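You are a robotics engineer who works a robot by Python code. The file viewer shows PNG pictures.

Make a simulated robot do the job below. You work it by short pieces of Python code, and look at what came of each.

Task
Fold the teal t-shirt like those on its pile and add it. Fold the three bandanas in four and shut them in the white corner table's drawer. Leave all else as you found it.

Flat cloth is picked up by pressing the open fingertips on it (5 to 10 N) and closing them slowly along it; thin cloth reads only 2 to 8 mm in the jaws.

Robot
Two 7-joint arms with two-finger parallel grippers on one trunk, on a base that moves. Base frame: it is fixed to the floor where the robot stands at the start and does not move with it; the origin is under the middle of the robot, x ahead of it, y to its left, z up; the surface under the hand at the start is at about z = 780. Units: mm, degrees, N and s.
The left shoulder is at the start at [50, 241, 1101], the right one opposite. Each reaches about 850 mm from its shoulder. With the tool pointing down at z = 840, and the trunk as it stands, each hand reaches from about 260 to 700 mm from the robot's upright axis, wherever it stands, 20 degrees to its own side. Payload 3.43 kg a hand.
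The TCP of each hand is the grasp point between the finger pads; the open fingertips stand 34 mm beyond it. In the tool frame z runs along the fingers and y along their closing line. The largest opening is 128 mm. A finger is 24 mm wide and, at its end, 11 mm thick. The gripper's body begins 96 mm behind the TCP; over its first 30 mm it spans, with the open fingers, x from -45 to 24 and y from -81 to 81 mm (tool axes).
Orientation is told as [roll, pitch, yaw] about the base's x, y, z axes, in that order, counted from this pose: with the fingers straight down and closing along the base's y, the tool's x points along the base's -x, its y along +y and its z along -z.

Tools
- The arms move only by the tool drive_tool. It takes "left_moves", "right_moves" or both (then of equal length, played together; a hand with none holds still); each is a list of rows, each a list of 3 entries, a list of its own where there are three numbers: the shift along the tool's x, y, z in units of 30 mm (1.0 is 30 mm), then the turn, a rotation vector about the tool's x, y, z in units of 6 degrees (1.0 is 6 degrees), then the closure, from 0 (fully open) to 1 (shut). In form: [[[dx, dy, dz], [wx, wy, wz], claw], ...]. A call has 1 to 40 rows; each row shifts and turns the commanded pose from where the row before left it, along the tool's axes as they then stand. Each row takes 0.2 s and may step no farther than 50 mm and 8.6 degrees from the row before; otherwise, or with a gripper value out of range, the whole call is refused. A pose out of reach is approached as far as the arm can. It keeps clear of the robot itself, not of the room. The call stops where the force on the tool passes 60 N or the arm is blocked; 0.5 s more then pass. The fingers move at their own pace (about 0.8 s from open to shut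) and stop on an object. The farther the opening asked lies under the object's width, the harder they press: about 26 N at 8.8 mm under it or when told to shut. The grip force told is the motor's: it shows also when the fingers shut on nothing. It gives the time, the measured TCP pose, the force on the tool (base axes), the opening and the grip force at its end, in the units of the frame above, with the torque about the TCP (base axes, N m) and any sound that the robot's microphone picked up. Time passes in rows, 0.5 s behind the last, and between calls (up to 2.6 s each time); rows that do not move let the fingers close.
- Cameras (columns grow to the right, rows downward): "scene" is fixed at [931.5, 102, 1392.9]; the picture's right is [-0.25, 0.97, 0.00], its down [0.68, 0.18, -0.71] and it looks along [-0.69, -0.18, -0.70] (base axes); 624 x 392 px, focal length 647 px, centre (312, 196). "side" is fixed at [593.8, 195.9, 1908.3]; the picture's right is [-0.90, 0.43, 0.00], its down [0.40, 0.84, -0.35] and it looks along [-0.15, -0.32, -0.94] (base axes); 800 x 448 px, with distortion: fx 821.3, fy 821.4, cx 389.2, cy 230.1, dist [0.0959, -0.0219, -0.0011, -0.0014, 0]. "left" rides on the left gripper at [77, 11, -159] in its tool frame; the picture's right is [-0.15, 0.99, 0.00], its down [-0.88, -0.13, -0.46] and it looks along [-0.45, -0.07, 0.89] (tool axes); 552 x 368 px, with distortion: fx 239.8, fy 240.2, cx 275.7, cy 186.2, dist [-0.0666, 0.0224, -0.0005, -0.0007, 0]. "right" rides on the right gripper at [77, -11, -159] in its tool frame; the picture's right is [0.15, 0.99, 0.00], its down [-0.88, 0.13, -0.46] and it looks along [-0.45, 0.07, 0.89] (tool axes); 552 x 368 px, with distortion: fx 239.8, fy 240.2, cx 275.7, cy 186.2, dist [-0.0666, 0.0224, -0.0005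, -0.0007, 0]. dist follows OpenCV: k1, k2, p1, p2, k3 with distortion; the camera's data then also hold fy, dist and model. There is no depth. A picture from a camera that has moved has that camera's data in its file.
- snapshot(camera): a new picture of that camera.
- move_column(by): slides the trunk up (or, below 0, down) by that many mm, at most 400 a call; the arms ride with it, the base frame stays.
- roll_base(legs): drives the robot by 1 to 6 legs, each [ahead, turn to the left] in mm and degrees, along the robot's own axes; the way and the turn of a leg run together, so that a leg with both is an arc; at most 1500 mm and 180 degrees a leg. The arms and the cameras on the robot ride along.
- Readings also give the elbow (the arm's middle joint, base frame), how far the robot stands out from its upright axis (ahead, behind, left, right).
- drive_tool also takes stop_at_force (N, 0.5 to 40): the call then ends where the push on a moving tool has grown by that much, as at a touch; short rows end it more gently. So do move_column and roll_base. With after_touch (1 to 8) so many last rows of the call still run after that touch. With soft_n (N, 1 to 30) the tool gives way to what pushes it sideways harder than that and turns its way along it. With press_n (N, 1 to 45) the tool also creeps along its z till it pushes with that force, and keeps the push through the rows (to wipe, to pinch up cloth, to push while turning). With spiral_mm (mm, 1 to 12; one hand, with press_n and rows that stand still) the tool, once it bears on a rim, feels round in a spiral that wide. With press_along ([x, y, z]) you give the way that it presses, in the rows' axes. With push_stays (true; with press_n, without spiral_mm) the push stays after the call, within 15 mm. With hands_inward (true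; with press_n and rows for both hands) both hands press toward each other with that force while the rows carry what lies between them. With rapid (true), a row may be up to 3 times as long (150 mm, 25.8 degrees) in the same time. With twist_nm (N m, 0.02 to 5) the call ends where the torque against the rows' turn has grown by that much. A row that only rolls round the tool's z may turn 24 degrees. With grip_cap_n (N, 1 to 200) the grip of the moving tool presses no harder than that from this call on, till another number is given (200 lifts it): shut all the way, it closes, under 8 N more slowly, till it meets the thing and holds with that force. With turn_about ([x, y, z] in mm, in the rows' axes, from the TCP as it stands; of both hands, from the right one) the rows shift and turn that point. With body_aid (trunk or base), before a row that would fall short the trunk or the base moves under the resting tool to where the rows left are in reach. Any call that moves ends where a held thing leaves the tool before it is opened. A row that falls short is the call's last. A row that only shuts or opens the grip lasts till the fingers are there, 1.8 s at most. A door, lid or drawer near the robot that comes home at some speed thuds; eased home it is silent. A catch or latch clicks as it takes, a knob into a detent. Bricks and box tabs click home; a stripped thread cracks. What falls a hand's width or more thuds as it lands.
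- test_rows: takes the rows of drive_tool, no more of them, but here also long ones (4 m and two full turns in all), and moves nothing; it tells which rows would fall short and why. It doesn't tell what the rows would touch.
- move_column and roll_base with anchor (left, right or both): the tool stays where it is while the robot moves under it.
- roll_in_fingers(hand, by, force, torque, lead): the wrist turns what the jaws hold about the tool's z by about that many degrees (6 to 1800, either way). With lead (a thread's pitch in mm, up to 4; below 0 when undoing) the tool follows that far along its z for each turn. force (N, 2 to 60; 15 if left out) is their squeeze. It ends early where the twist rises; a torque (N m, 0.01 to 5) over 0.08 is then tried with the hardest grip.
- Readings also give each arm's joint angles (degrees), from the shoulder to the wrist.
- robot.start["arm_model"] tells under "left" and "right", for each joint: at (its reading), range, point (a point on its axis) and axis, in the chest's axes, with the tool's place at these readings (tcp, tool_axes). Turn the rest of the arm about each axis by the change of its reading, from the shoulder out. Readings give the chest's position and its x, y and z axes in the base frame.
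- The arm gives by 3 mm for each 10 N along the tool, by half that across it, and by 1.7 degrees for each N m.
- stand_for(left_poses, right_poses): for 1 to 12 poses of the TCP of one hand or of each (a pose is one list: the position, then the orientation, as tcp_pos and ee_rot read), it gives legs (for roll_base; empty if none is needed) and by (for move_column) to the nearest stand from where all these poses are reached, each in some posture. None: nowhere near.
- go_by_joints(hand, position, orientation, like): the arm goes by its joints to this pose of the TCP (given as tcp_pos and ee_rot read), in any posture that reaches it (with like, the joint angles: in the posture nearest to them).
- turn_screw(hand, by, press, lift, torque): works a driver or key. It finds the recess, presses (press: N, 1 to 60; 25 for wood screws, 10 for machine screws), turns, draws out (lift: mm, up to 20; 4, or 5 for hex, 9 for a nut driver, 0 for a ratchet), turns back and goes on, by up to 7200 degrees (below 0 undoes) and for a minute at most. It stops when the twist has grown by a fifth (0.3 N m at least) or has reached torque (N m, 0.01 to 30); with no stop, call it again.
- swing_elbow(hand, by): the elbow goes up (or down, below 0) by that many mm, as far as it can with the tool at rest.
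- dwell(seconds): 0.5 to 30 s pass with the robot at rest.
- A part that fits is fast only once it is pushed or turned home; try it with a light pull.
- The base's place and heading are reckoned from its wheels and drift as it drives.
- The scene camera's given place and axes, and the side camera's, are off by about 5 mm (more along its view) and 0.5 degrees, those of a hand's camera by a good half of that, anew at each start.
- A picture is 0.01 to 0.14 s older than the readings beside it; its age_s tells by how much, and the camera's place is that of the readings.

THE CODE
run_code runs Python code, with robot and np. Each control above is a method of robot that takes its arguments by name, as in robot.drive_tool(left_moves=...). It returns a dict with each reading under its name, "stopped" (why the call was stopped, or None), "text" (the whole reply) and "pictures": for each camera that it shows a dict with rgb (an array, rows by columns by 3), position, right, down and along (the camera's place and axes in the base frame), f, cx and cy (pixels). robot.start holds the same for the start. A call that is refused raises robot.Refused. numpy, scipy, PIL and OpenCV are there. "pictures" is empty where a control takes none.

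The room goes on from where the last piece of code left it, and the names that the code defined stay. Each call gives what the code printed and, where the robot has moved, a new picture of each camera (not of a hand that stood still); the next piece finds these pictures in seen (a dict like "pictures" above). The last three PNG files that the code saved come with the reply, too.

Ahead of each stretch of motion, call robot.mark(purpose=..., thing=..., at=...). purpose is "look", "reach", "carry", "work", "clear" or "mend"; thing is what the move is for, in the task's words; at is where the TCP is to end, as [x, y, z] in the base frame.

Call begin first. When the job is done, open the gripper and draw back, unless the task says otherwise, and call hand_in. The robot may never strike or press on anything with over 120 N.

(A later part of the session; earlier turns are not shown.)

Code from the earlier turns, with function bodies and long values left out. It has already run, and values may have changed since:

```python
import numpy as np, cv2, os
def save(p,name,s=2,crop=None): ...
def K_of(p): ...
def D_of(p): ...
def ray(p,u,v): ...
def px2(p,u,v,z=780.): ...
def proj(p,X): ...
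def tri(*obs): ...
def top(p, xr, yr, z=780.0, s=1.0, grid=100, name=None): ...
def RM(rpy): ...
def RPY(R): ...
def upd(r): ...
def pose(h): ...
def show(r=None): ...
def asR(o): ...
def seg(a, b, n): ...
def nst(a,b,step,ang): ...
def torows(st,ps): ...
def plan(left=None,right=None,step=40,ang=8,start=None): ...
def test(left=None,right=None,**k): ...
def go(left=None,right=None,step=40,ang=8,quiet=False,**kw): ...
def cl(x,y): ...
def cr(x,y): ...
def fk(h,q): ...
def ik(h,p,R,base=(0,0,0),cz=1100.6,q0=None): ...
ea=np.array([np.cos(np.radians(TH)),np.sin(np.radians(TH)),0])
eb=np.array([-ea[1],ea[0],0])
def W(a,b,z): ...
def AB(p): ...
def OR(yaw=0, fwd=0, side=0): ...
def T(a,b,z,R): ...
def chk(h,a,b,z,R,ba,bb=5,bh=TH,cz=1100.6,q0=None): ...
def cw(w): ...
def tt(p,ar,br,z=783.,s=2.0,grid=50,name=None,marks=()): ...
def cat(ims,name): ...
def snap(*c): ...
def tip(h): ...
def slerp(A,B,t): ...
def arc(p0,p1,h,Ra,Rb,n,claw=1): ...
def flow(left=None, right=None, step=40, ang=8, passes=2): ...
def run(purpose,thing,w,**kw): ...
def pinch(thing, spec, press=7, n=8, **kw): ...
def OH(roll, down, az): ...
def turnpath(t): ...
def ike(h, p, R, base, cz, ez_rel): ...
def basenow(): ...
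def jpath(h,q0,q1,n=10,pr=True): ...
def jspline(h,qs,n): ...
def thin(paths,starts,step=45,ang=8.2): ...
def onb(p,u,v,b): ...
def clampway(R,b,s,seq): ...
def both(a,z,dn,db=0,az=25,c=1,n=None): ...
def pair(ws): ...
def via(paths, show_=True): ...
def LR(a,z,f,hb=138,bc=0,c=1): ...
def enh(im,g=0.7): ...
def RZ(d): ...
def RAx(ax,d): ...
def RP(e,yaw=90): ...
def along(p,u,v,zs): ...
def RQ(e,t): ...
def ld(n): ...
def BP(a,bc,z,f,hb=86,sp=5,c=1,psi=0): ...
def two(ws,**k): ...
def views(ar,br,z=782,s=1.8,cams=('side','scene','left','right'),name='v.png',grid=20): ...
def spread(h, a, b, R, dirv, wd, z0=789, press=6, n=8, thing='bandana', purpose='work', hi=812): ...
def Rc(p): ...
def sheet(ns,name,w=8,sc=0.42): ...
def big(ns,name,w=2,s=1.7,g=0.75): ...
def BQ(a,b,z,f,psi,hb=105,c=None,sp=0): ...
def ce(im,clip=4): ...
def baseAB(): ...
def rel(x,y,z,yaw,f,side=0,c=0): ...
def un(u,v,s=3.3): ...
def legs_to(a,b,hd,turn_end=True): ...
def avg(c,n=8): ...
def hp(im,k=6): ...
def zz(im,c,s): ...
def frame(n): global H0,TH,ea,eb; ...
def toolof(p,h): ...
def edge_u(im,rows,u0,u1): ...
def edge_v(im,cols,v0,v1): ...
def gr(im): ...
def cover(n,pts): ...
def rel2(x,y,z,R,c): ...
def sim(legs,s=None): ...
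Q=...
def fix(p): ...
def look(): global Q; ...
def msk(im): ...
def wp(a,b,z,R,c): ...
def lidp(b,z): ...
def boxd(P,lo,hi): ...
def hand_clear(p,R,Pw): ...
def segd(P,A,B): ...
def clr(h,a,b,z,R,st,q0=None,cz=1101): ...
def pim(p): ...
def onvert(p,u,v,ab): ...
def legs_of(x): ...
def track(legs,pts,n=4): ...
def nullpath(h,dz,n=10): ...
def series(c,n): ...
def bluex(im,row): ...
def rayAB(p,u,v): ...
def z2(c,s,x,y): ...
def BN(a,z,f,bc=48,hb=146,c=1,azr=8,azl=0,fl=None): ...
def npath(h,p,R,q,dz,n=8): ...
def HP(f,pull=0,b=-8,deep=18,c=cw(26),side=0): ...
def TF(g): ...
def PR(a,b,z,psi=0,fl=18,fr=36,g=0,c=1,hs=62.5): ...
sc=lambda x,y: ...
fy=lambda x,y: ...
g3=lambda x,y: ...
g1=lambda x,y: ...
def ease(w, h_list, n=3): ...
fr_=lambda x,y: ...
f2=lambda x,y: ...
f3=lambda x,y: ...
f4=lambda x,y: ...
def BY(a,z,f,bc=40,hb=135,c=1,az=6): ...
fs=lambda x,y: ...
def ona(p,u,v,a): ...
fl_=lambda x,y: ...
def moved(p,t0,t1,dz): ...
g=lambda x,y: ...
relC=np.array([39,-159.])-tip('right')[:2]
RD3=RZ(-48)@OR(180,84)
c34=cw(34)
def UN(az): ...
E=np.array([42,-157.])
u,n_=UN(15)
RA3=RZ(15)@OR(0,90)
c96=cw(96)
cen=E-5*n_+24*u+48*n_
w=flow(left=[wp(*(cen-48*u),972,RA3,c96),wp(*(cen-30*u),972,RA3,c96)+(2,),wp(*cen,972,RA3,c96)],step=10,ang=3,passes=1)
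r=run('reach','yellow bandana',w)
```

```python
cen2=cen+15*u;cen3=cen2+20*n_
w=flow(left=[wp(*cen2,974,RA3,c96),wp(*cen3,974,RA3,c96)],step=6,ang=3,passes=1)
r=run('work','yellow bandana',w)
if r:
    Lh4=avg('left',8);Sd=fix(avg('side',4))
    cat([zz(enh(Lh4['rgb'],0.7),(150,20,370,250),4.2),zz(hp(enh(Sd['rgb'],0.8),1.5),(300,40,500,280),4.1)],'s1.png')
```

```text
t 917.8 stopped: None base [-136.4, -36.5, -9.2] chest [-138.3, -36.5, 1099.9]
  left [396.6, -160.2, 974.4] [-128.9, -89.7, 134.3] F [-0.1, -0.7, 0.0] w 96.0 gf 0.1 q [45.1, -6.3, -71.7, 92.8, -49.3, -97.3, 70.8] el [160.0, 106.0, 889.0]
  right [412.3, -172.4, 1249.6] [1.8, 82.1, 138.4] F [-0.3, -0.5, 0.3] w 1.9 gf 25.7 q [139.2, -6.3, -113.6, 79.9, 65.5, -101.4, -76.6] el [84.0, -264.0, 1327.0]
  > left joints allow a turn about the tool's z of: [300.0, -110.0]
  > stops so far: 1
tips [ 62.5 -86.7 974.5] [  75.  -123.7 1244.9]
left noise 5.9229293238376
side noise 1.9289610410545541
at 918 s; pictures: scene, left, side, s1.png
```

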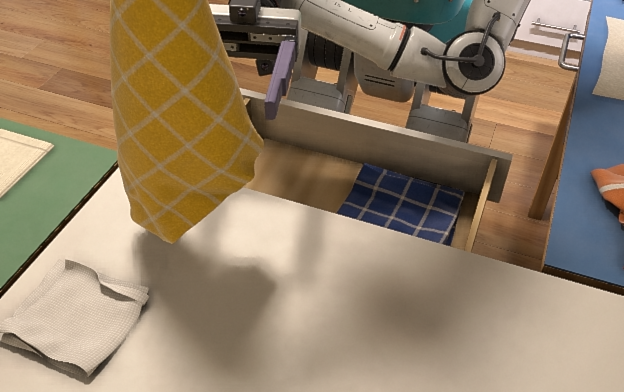

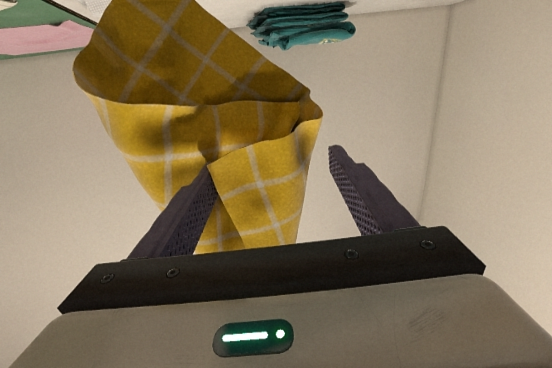

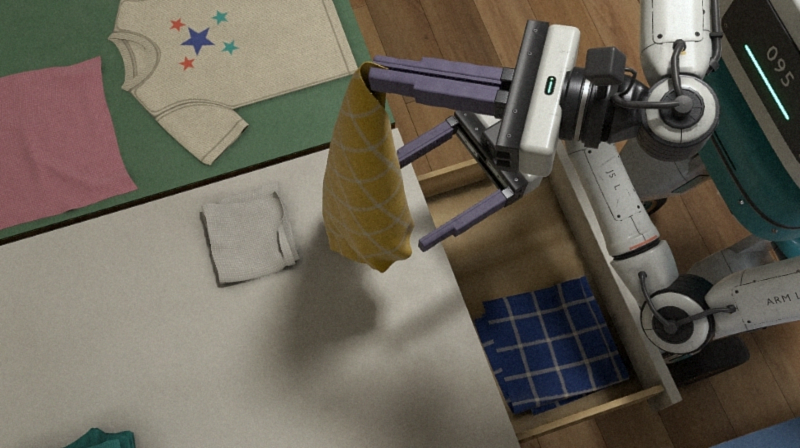

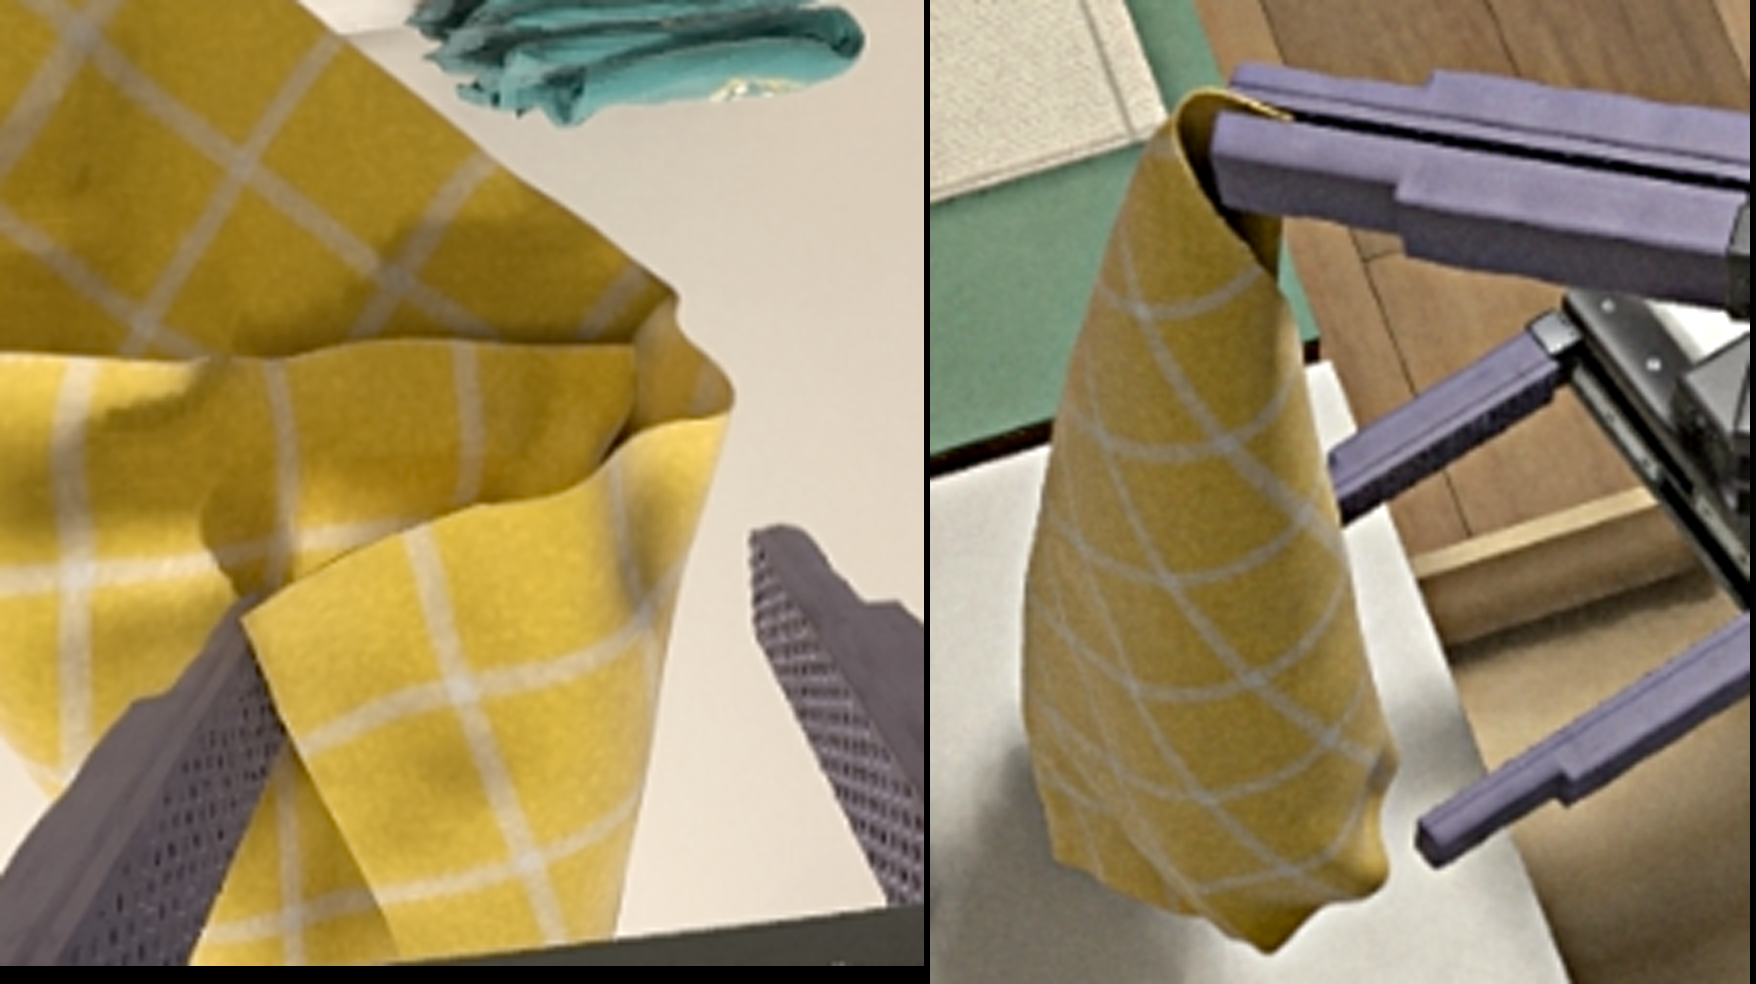

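```python
RA4=RZ(22)@OR(0,90);u4,n4=UN(22)
rp=tip('left')[:2]-48*n_   # right pad tip now
rp2=rp+np.array([-2,42.])
w=flow(left=[wp(*(rp2+48*n4),975,RA4,c96)],step=7,ang=3,passes=0)
r=run('work','yellow bandana',w)
if r:
    Lh4=avg('left',8);Sd=fix(avg('side',4))
    cat([zz(enh(Lh4['rgb'],0.7),(130,20,350,250),4.2),zz(hp(enh(Sd['rgb'],0.8),1.5),(300,60,500,300),4.1)],'s2.png')
```

```text
t 919.8 stopped: None base [-136.4, -36.5, -9.2] chest [-138.3, -36.6, 1100.6]
  left [397.0, -123.3, 974.6] [99.3, -89.7, -86.3] F [-2.2, -2.2, 0.8] w 96.0 gf 0.0 q [42.0, -6.3, -68.2, 93.5, -55.0, -101.0, 67.6] el [149.0, 108.0, 878.0]
  right [412.3, -172.5, 1249.3] [1.9, 82.0, 138.5] F [-0.3, -0.7, 0.5] w 1.9 gf 25.8 q [139.2, -6.4, -113.6, 80.0, 65.4, -101.4, -76.5] el [84.0, -264.0, 1327.0]
  > left joints allow a turn about the tool's z of: [250.0, -110.0]
  > stops so far: 1
tips [ 55.5 -45.9 974.6] [  75.  -123.8 1244.6]
left noise 3.9658345527048446
side noise 1.9488513030354018
at 920 s; pictures: scene, left, side, s2.png
```

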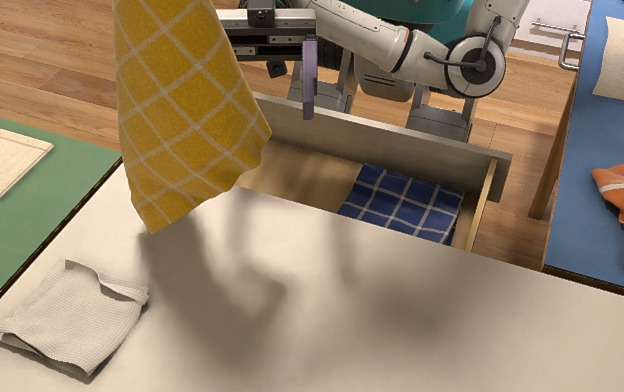

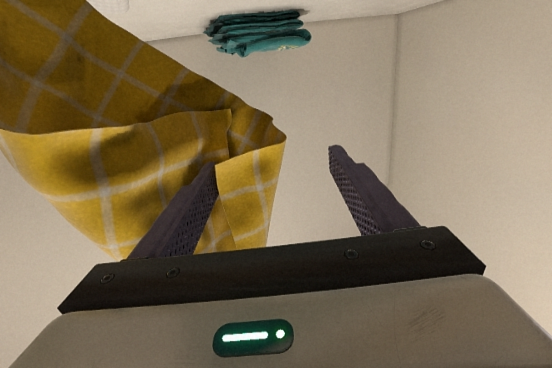

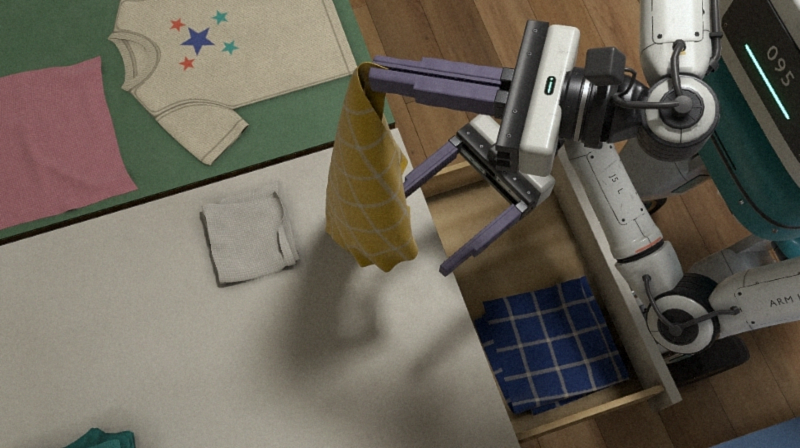

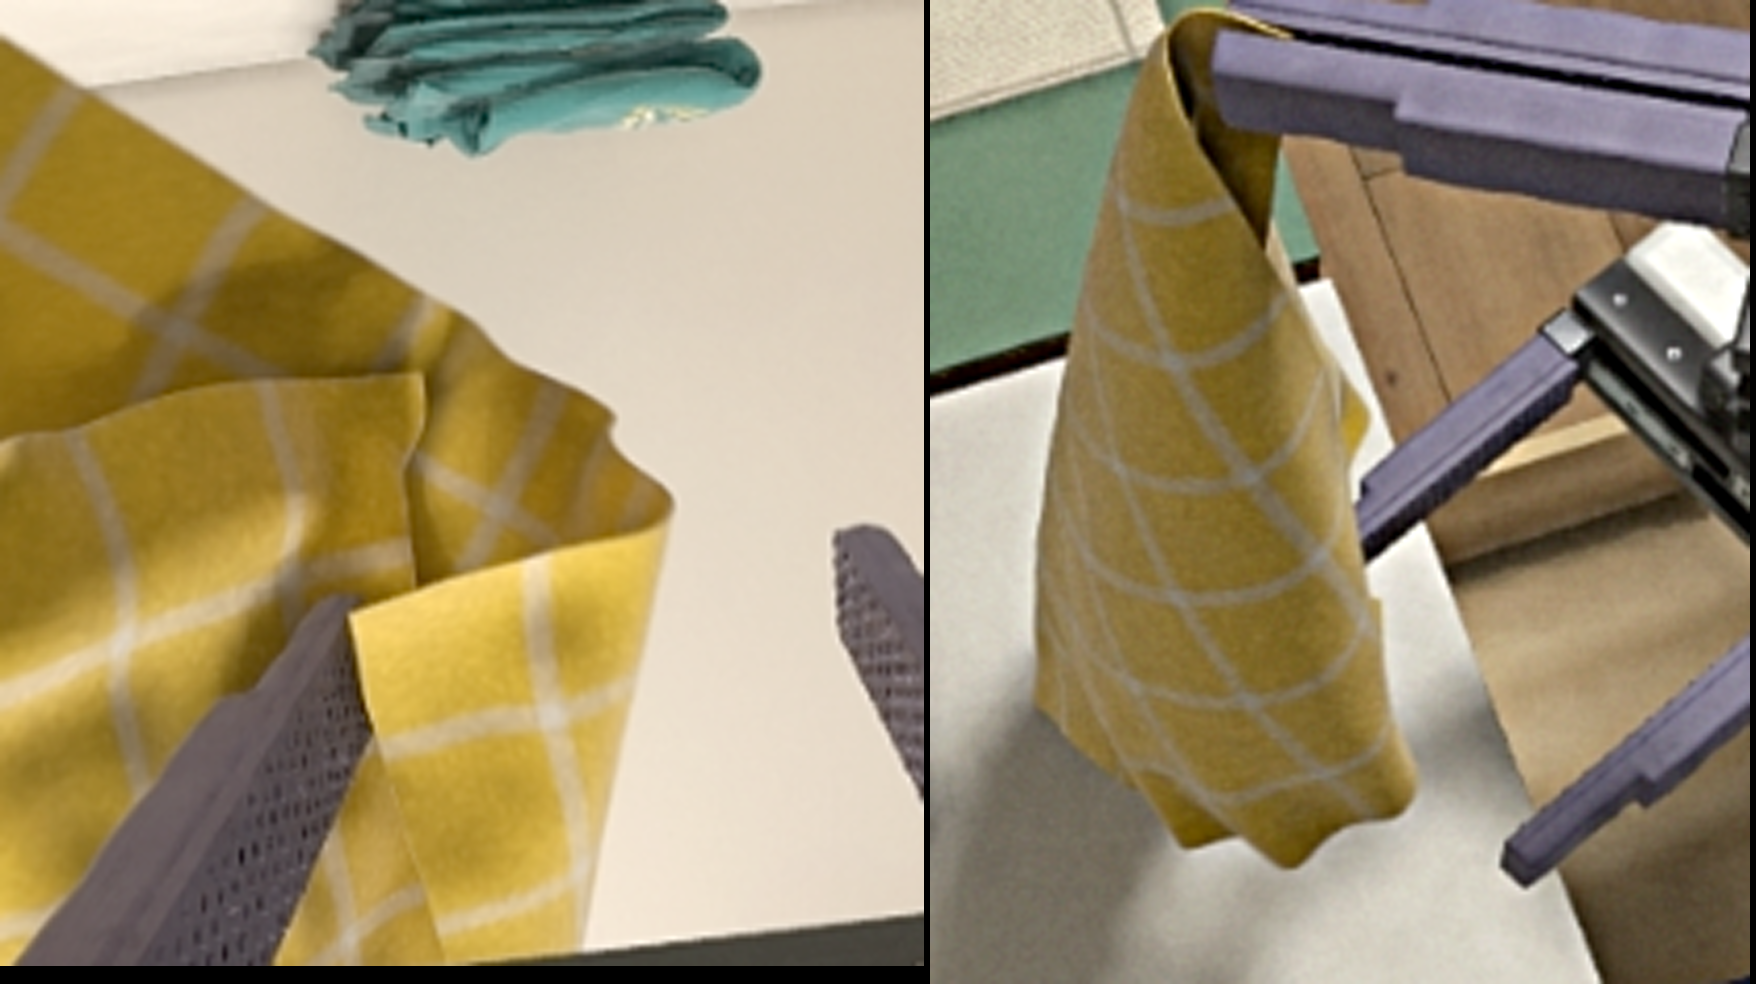

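```python
RA5=RZ(30)@OR(0,90);u5,n5=UN(30)
rp3=rp2+np.array([-42,14.])
w=flow(left=[wp(*(rp3+48*n5),976,RA5,c96)],step=6,ang=3,passes=0)
r=run('work','yellow bandana',w)
if r:
    Lh4=avg('left',8);Sd=fix(avg('side',4))
    cat([zz(enh(Lh4['rgb'],0.7),(130,20,350,250),4.2),zz(hp(enh(Sd['rgb'],0.8),1.5),(300,60,500,300),4.1)],'s1.png')
```

```text
t 924.5 stopped: None base [-136.4, -36.5, -9.2] chest [-138.4, -36.5, 1101.0]
  left [351.9, -109.4, 977.4] [-24.0, -89.8, 44.5] F [-0.6, 1.1, 0.4] w 96.0 gf 0.1 q [32.9, -12.8, -65.1, 94.6, -69.8, -104.7, 61.6] el [103.0, 81.0, 855.0]
  right [412.1, -172.2, 1249.8] [1.8, 82.1, 138.4] F [0.3, -0.3, 0.1] w 1.9 gf 26.3 q [139.2, -6.4, -113.6, 80.1, 65.4, -101.4, -76.5] el [84.0, -264.0, 1327.0]
  > left joints allow a turn about the tool's z of: [240.0, -50.0]
  > stops so far: 1
tips [  6.8 -35.5 977.3] [  74.7 -123.5 1245.1]
left noise 5.606381424019176
side noise 1.9982042654912215
at 925 s; pictures: scene, left, side, s1.png
```

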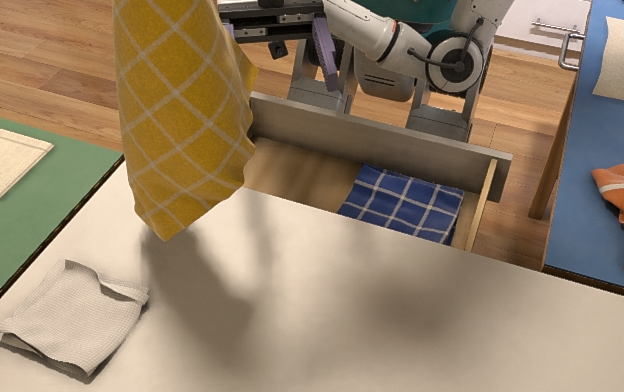

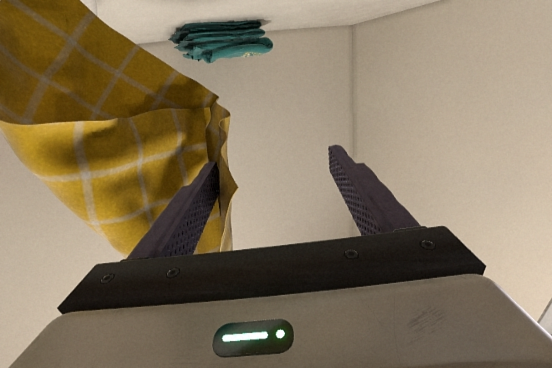

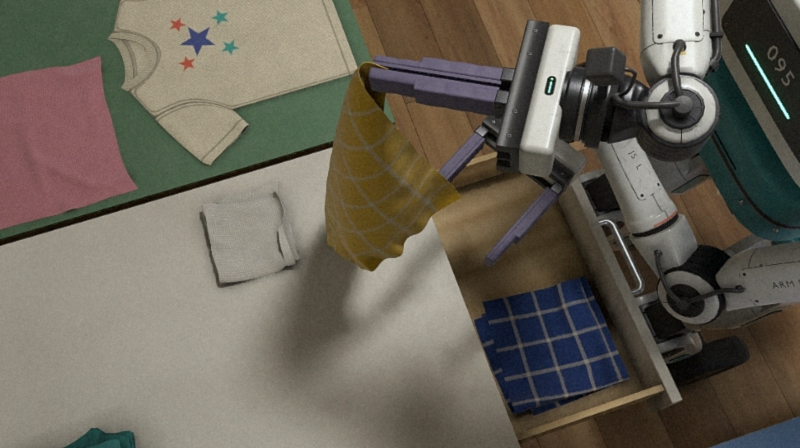

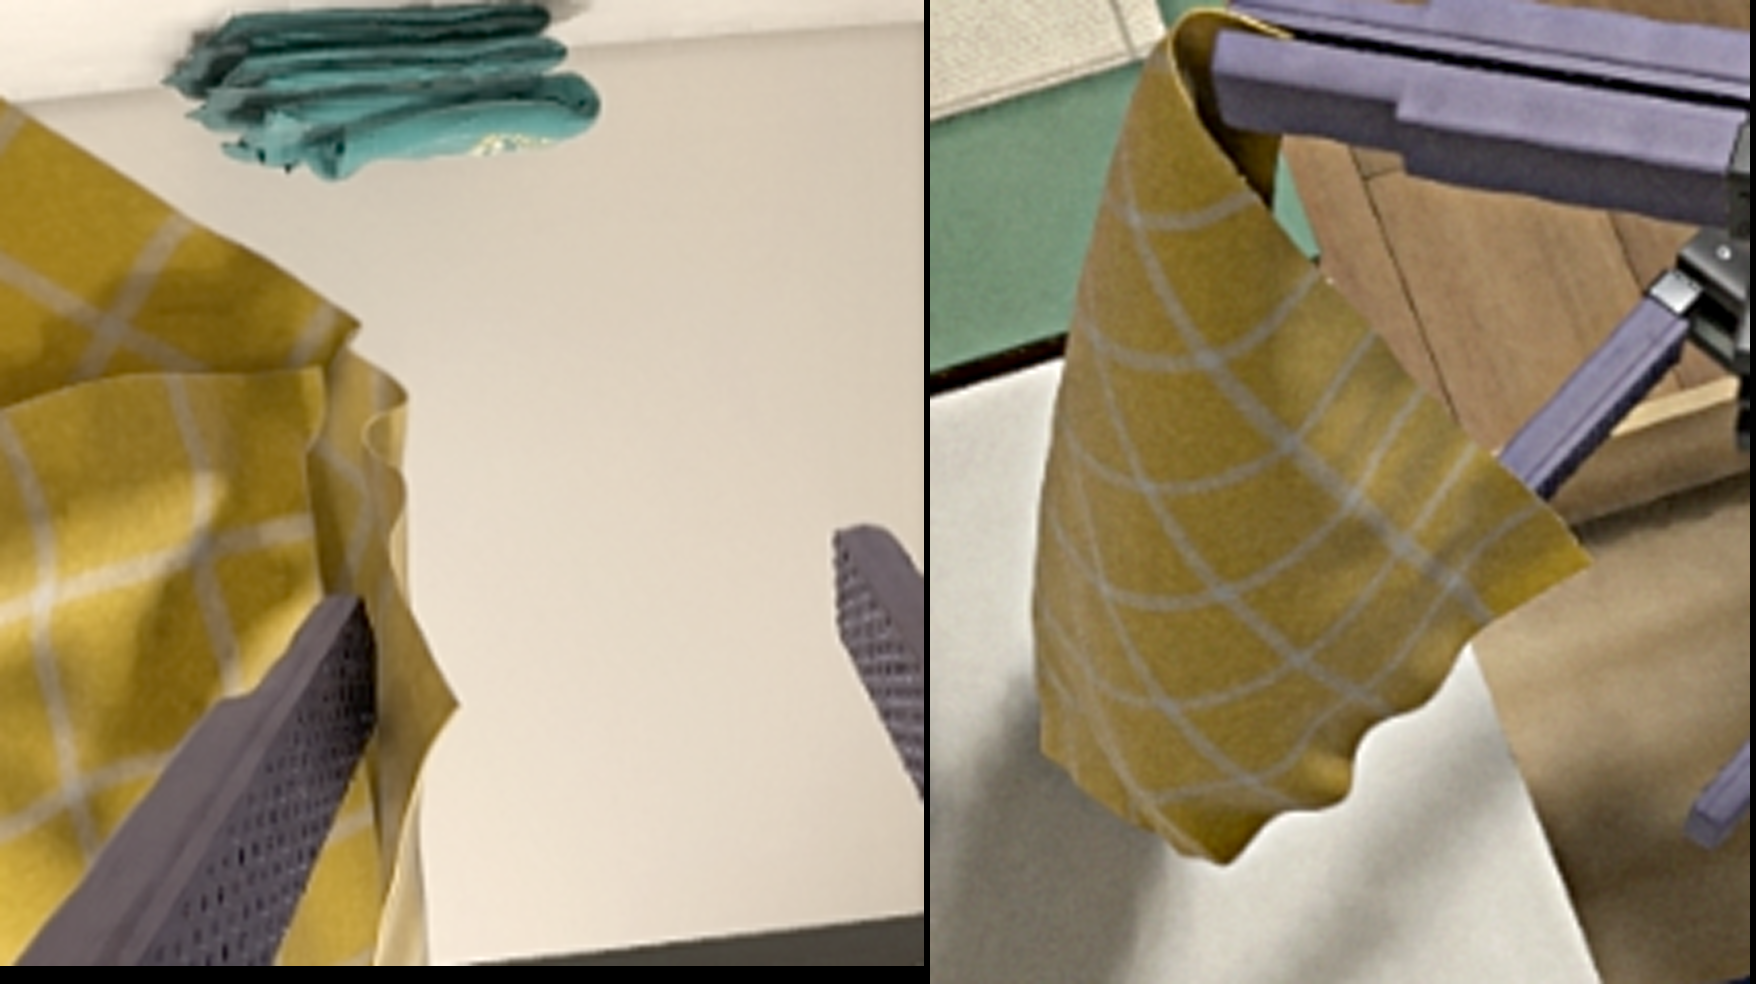

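```python
look();show()
from PIL import Image
Image.fromarray(Q['left']['rgb']).resize((1104,736),Image.LANCZOS).save('s1.png')
Image.fromarray(Q['side']['rgb']).resize((1600,896),Image.LANCZOS).save('s2.png')
Image.fromarray(Q['scene']['rgb']).resize((1248,784),Image.LANCZOS).save('s3.png')
```

```text
t 924.5 stopped: None base [-136.4, -36.5, -9.2] chest [-138.4, -36.5, 1101.0]
  left [351.9, -109.4, 977.4] [-24.0, -89.8, 44.5] F [-0.6, 1.1, 0.4] w 96.0 gf 0.1 q [32.9, -12.8, -65.1, 94.6, -69.8, -104.7, 61.6] el [103.0, 81.0, 855.0]
  right [412.1, -172.2, 1249.8] [1.8, 82.1, 138.4] F [0.3, -0.3, 0.1] w 1.9 gf 26.3 q [139.2, -6.4, -113.6, 80.1, 65.4, -101.4, -76.5] el [84.0, -264.0, 1327.0]
  > left joints allow a turn about the tool's z of: [240.0, -50.0]
  > stops so far: 1
at 926 s; pictures: s1.png, s2.png, s3.png
```

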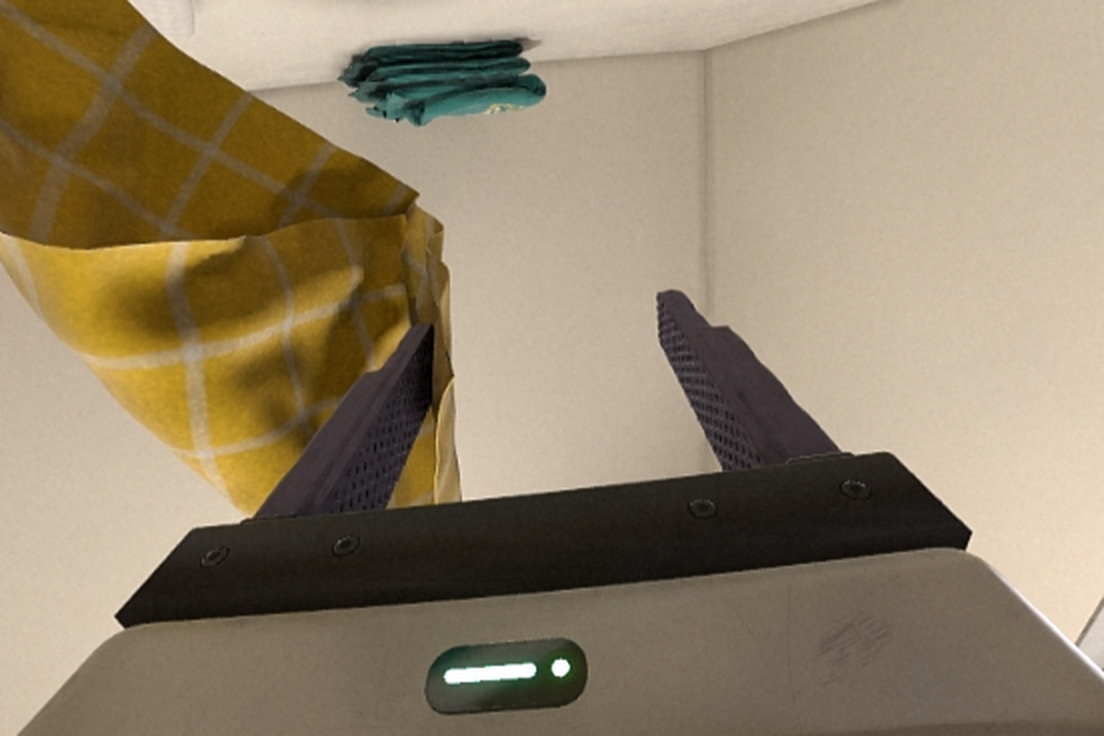

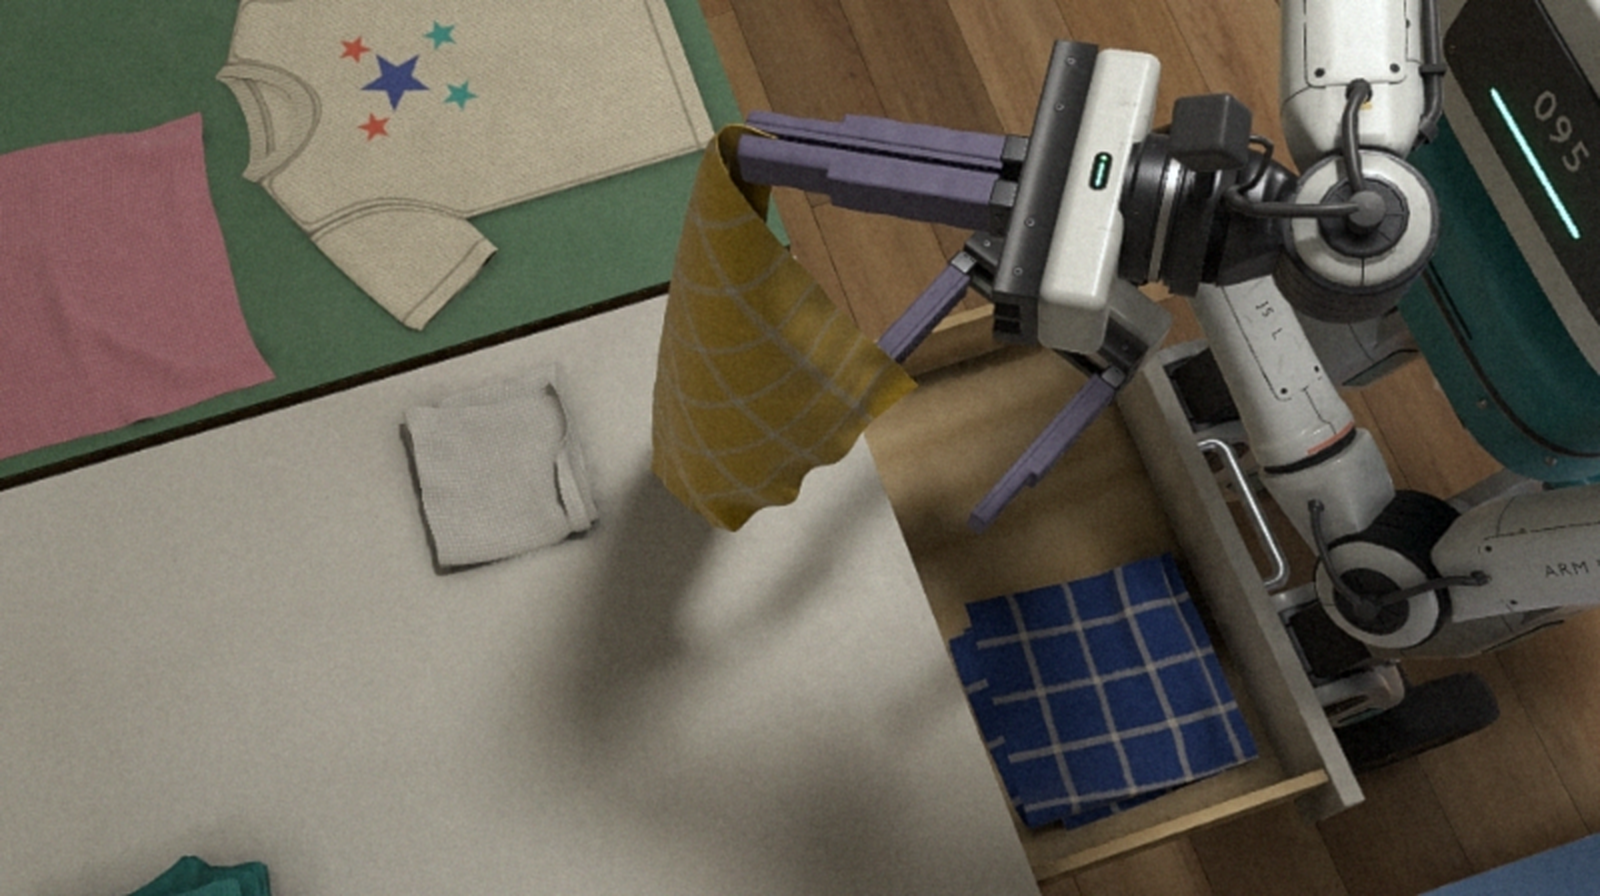

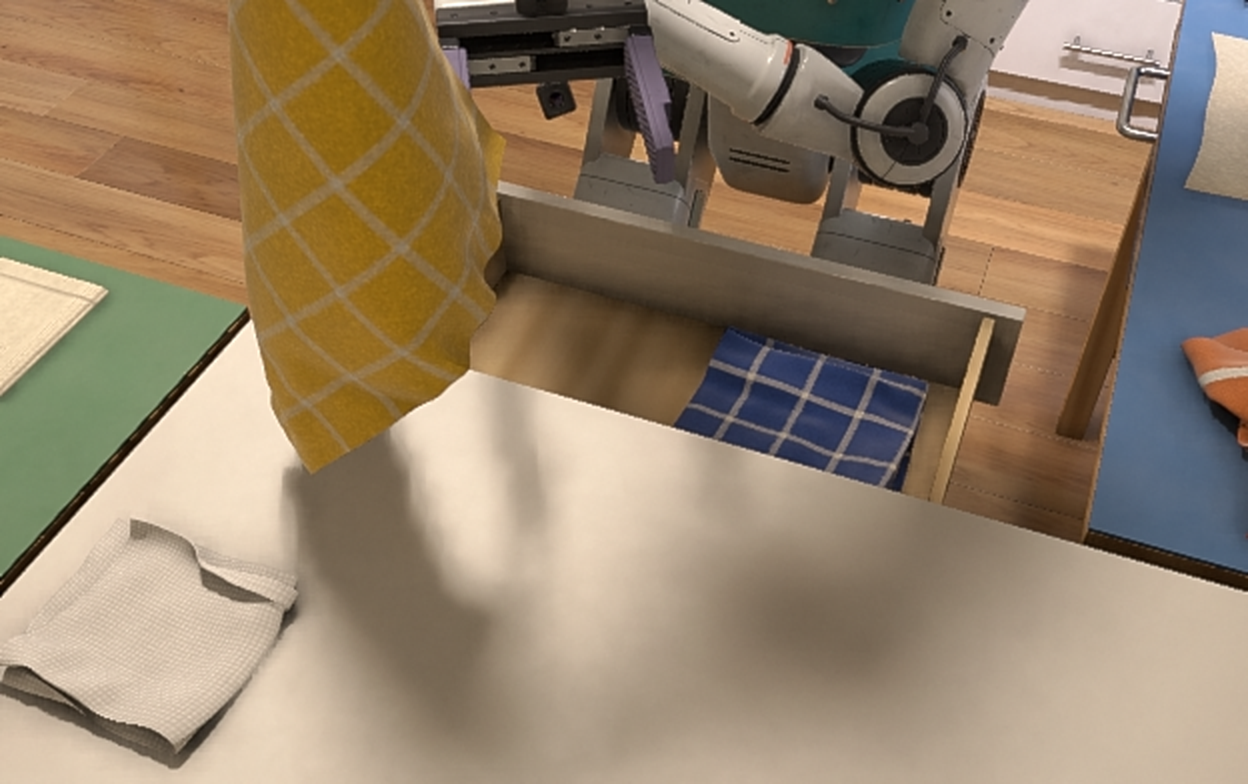

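```python
X,e=tri((Q['side'],458.5,192.5),(Q['scene'],252,68),(Q['left'],226.5,188.5))
print(AB(X).round(1),np.round(e,1))
p,R=pose('left');print('tool coords',(R.T@(X-p)).round(1))
print('axes',[np.array([R[:,i]@ea,R[:,i]@eb,R[2,i]]).round(2) for i in range(3)])
cat([zz(Q['left']['rgb'],(160,80,280,270),5),zz(Q['side']['rgb'],(390,120,500,250),6),zz(Q['scene']['rgb'],(200,10,280,170),5)],'s4.png')
```

```text
[-18.4 -82.2 973.4] [3.5 8.6 5.4]
tool coords [  4.1 -27.9 -11.1]
axes [array([-0., -0., -1.]), array([-0.5,  0.9, -0. ]), array([ 0.9,  0.5, -0. ])]
at 926 s; pictures: s4.png
```

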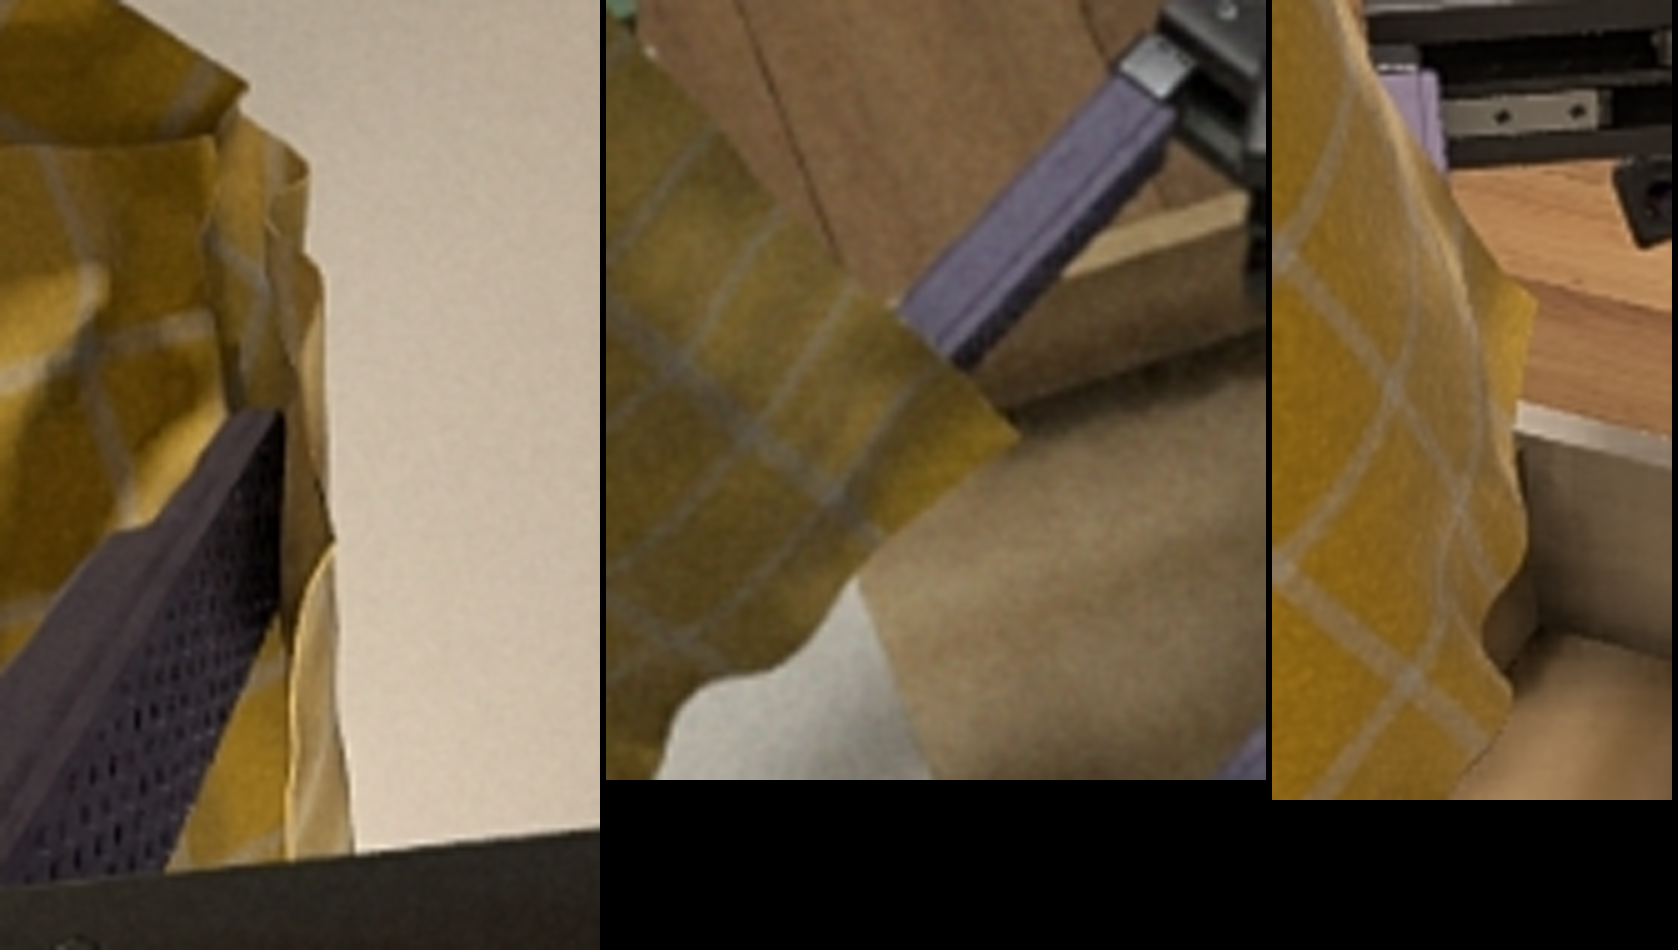

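```python
p,R=pose('left')
p1=p+R@np.array([1,-37,-14.])
w={'left':[(p+(p1-p)*t,R,cw(96*(1-t)) if t<1 else 1) for t in (0.15,0.35,0.55,0.75,0.9,1.0)]+[(p1,R,1),(p1,R,1)]}
r=run('reach','yellow bandana',w)
look()
cat([zz(Q['left']['rgb'],(160,60,400,270),3),zz(Q['side']['rgb'],(320,60,560,280),3),zz(Q['scene']['rgb'],(100,0,340,240),3)],'s1.png')
```

```text
NOT RUN left hand would fall short: row 4, 5 (row 4: the arm would meet the robot's body; short by 6.0 mm and 0.0 degrees; the last pose is in reach with the trunk moved by 50.0 mm; with body_aid the robot looks for a place from which the rows are in reach)
at 926 s; pictures: scene, left, side
```

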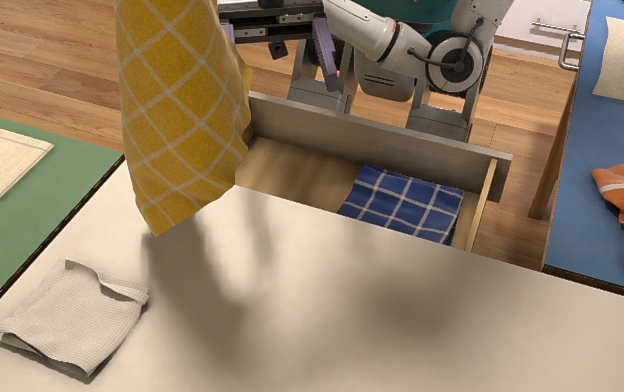

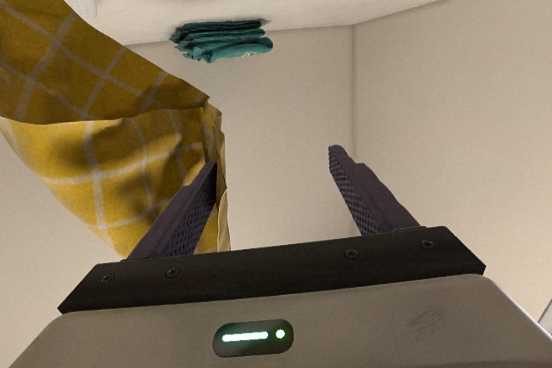

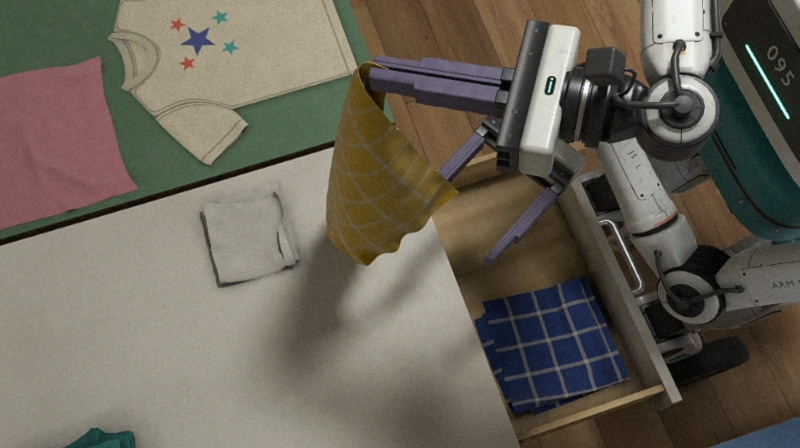

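```python
p,R=pose('left')
t0=AB(p+34*R[:,2]);t1=AB(p+R@np.array([1,-37,20.]))
print(t0,t1)
for az in (26,22,18,14):
    w={'left':[wp(*(t0+(t1-t0)*t),RZ(30+(az-30)*t)@OR(0,90),cw(96*(1-t)) if t<1 else 1) for t in (0.15,0.35,0.55,0.75,0.9,1.0,1.0,1.0)]}
    m=plan(w['left'],None,48,8.4);tx=robot.test_rows(**m)['text'];print(az,tx[:150])
    if 'every row' in tx: break
r=run('reach','yellow bandana',w)
look()
cat([zz(Q['left']['rgb'],(160,60,400,270),3),zz(Q['side']['rgb'],(320,60,560,280),3),zz(Q['scene']['rgb'],(100,0,340,240),3)],'s2.png')
```

```text
[  6.8 -35.5 977.3] [ 13.  -74.6 976.4]
26 every row is in reach
t 928.0 stopped: None base [-136.4, -36.5, -9.2] chest [-138.3, -36.4, 1101.0]
  left [351.1, -147.4, 975.7] [-127.9, -89.9, 144.5] F [-3.0, -0.6, 0.1] w 1.9 gf 4.0 q [33.5, -16.5, -66.1, 89.3, -68.8, -101.7, 63.9] el [99.0, 62.0, 862.0]
  right [412.3, -172.2, 1249.6] [1.8, 82.1, 138.5] F [0.4, -0.3, 0.0] w 1.9 gf 25.9 q [139.2, -6.4, -113.6, 80.1, 65.4, -101.4, -76.5] el [84.0, -264.0, 1327.0]
  > left joints allow a turn about the tool's z of: [240.0, -10.0]
  > stops so far: 1
tips [ 13.2 -75.2 975.7] [  75.  -123.5 1244.9]
at 928 s; pictures: scene, left, side
```

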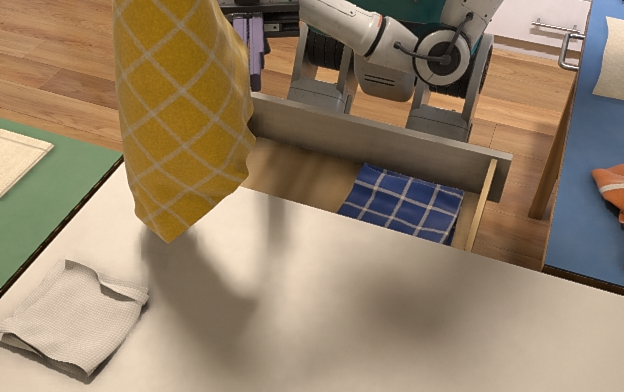

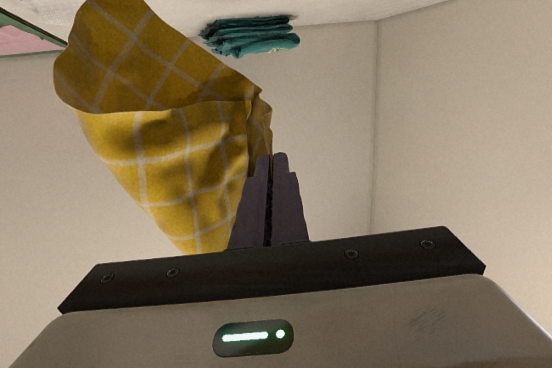

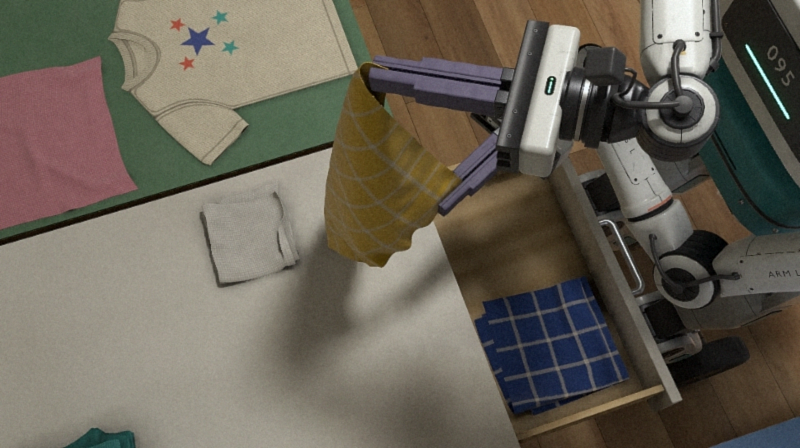

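```python
look();print(robot.snapshot(camera='left')['text'][:1200])
cat([zz(enh(Q['left']['rgb']),(220,70,340,260),5),zz(enh(Q['side']['rgb']),(400,120,520,250),6),zz(Q['scene']['rgb'],(200,10,290,170),5)],'s3.png')
Image.fromarray(Q['right']['rgb']).resize((1104,736),Image.LANCZOS).save('s4.png')
```

```text
taken
at 929 s; pictures: s3.png, s4.png
```

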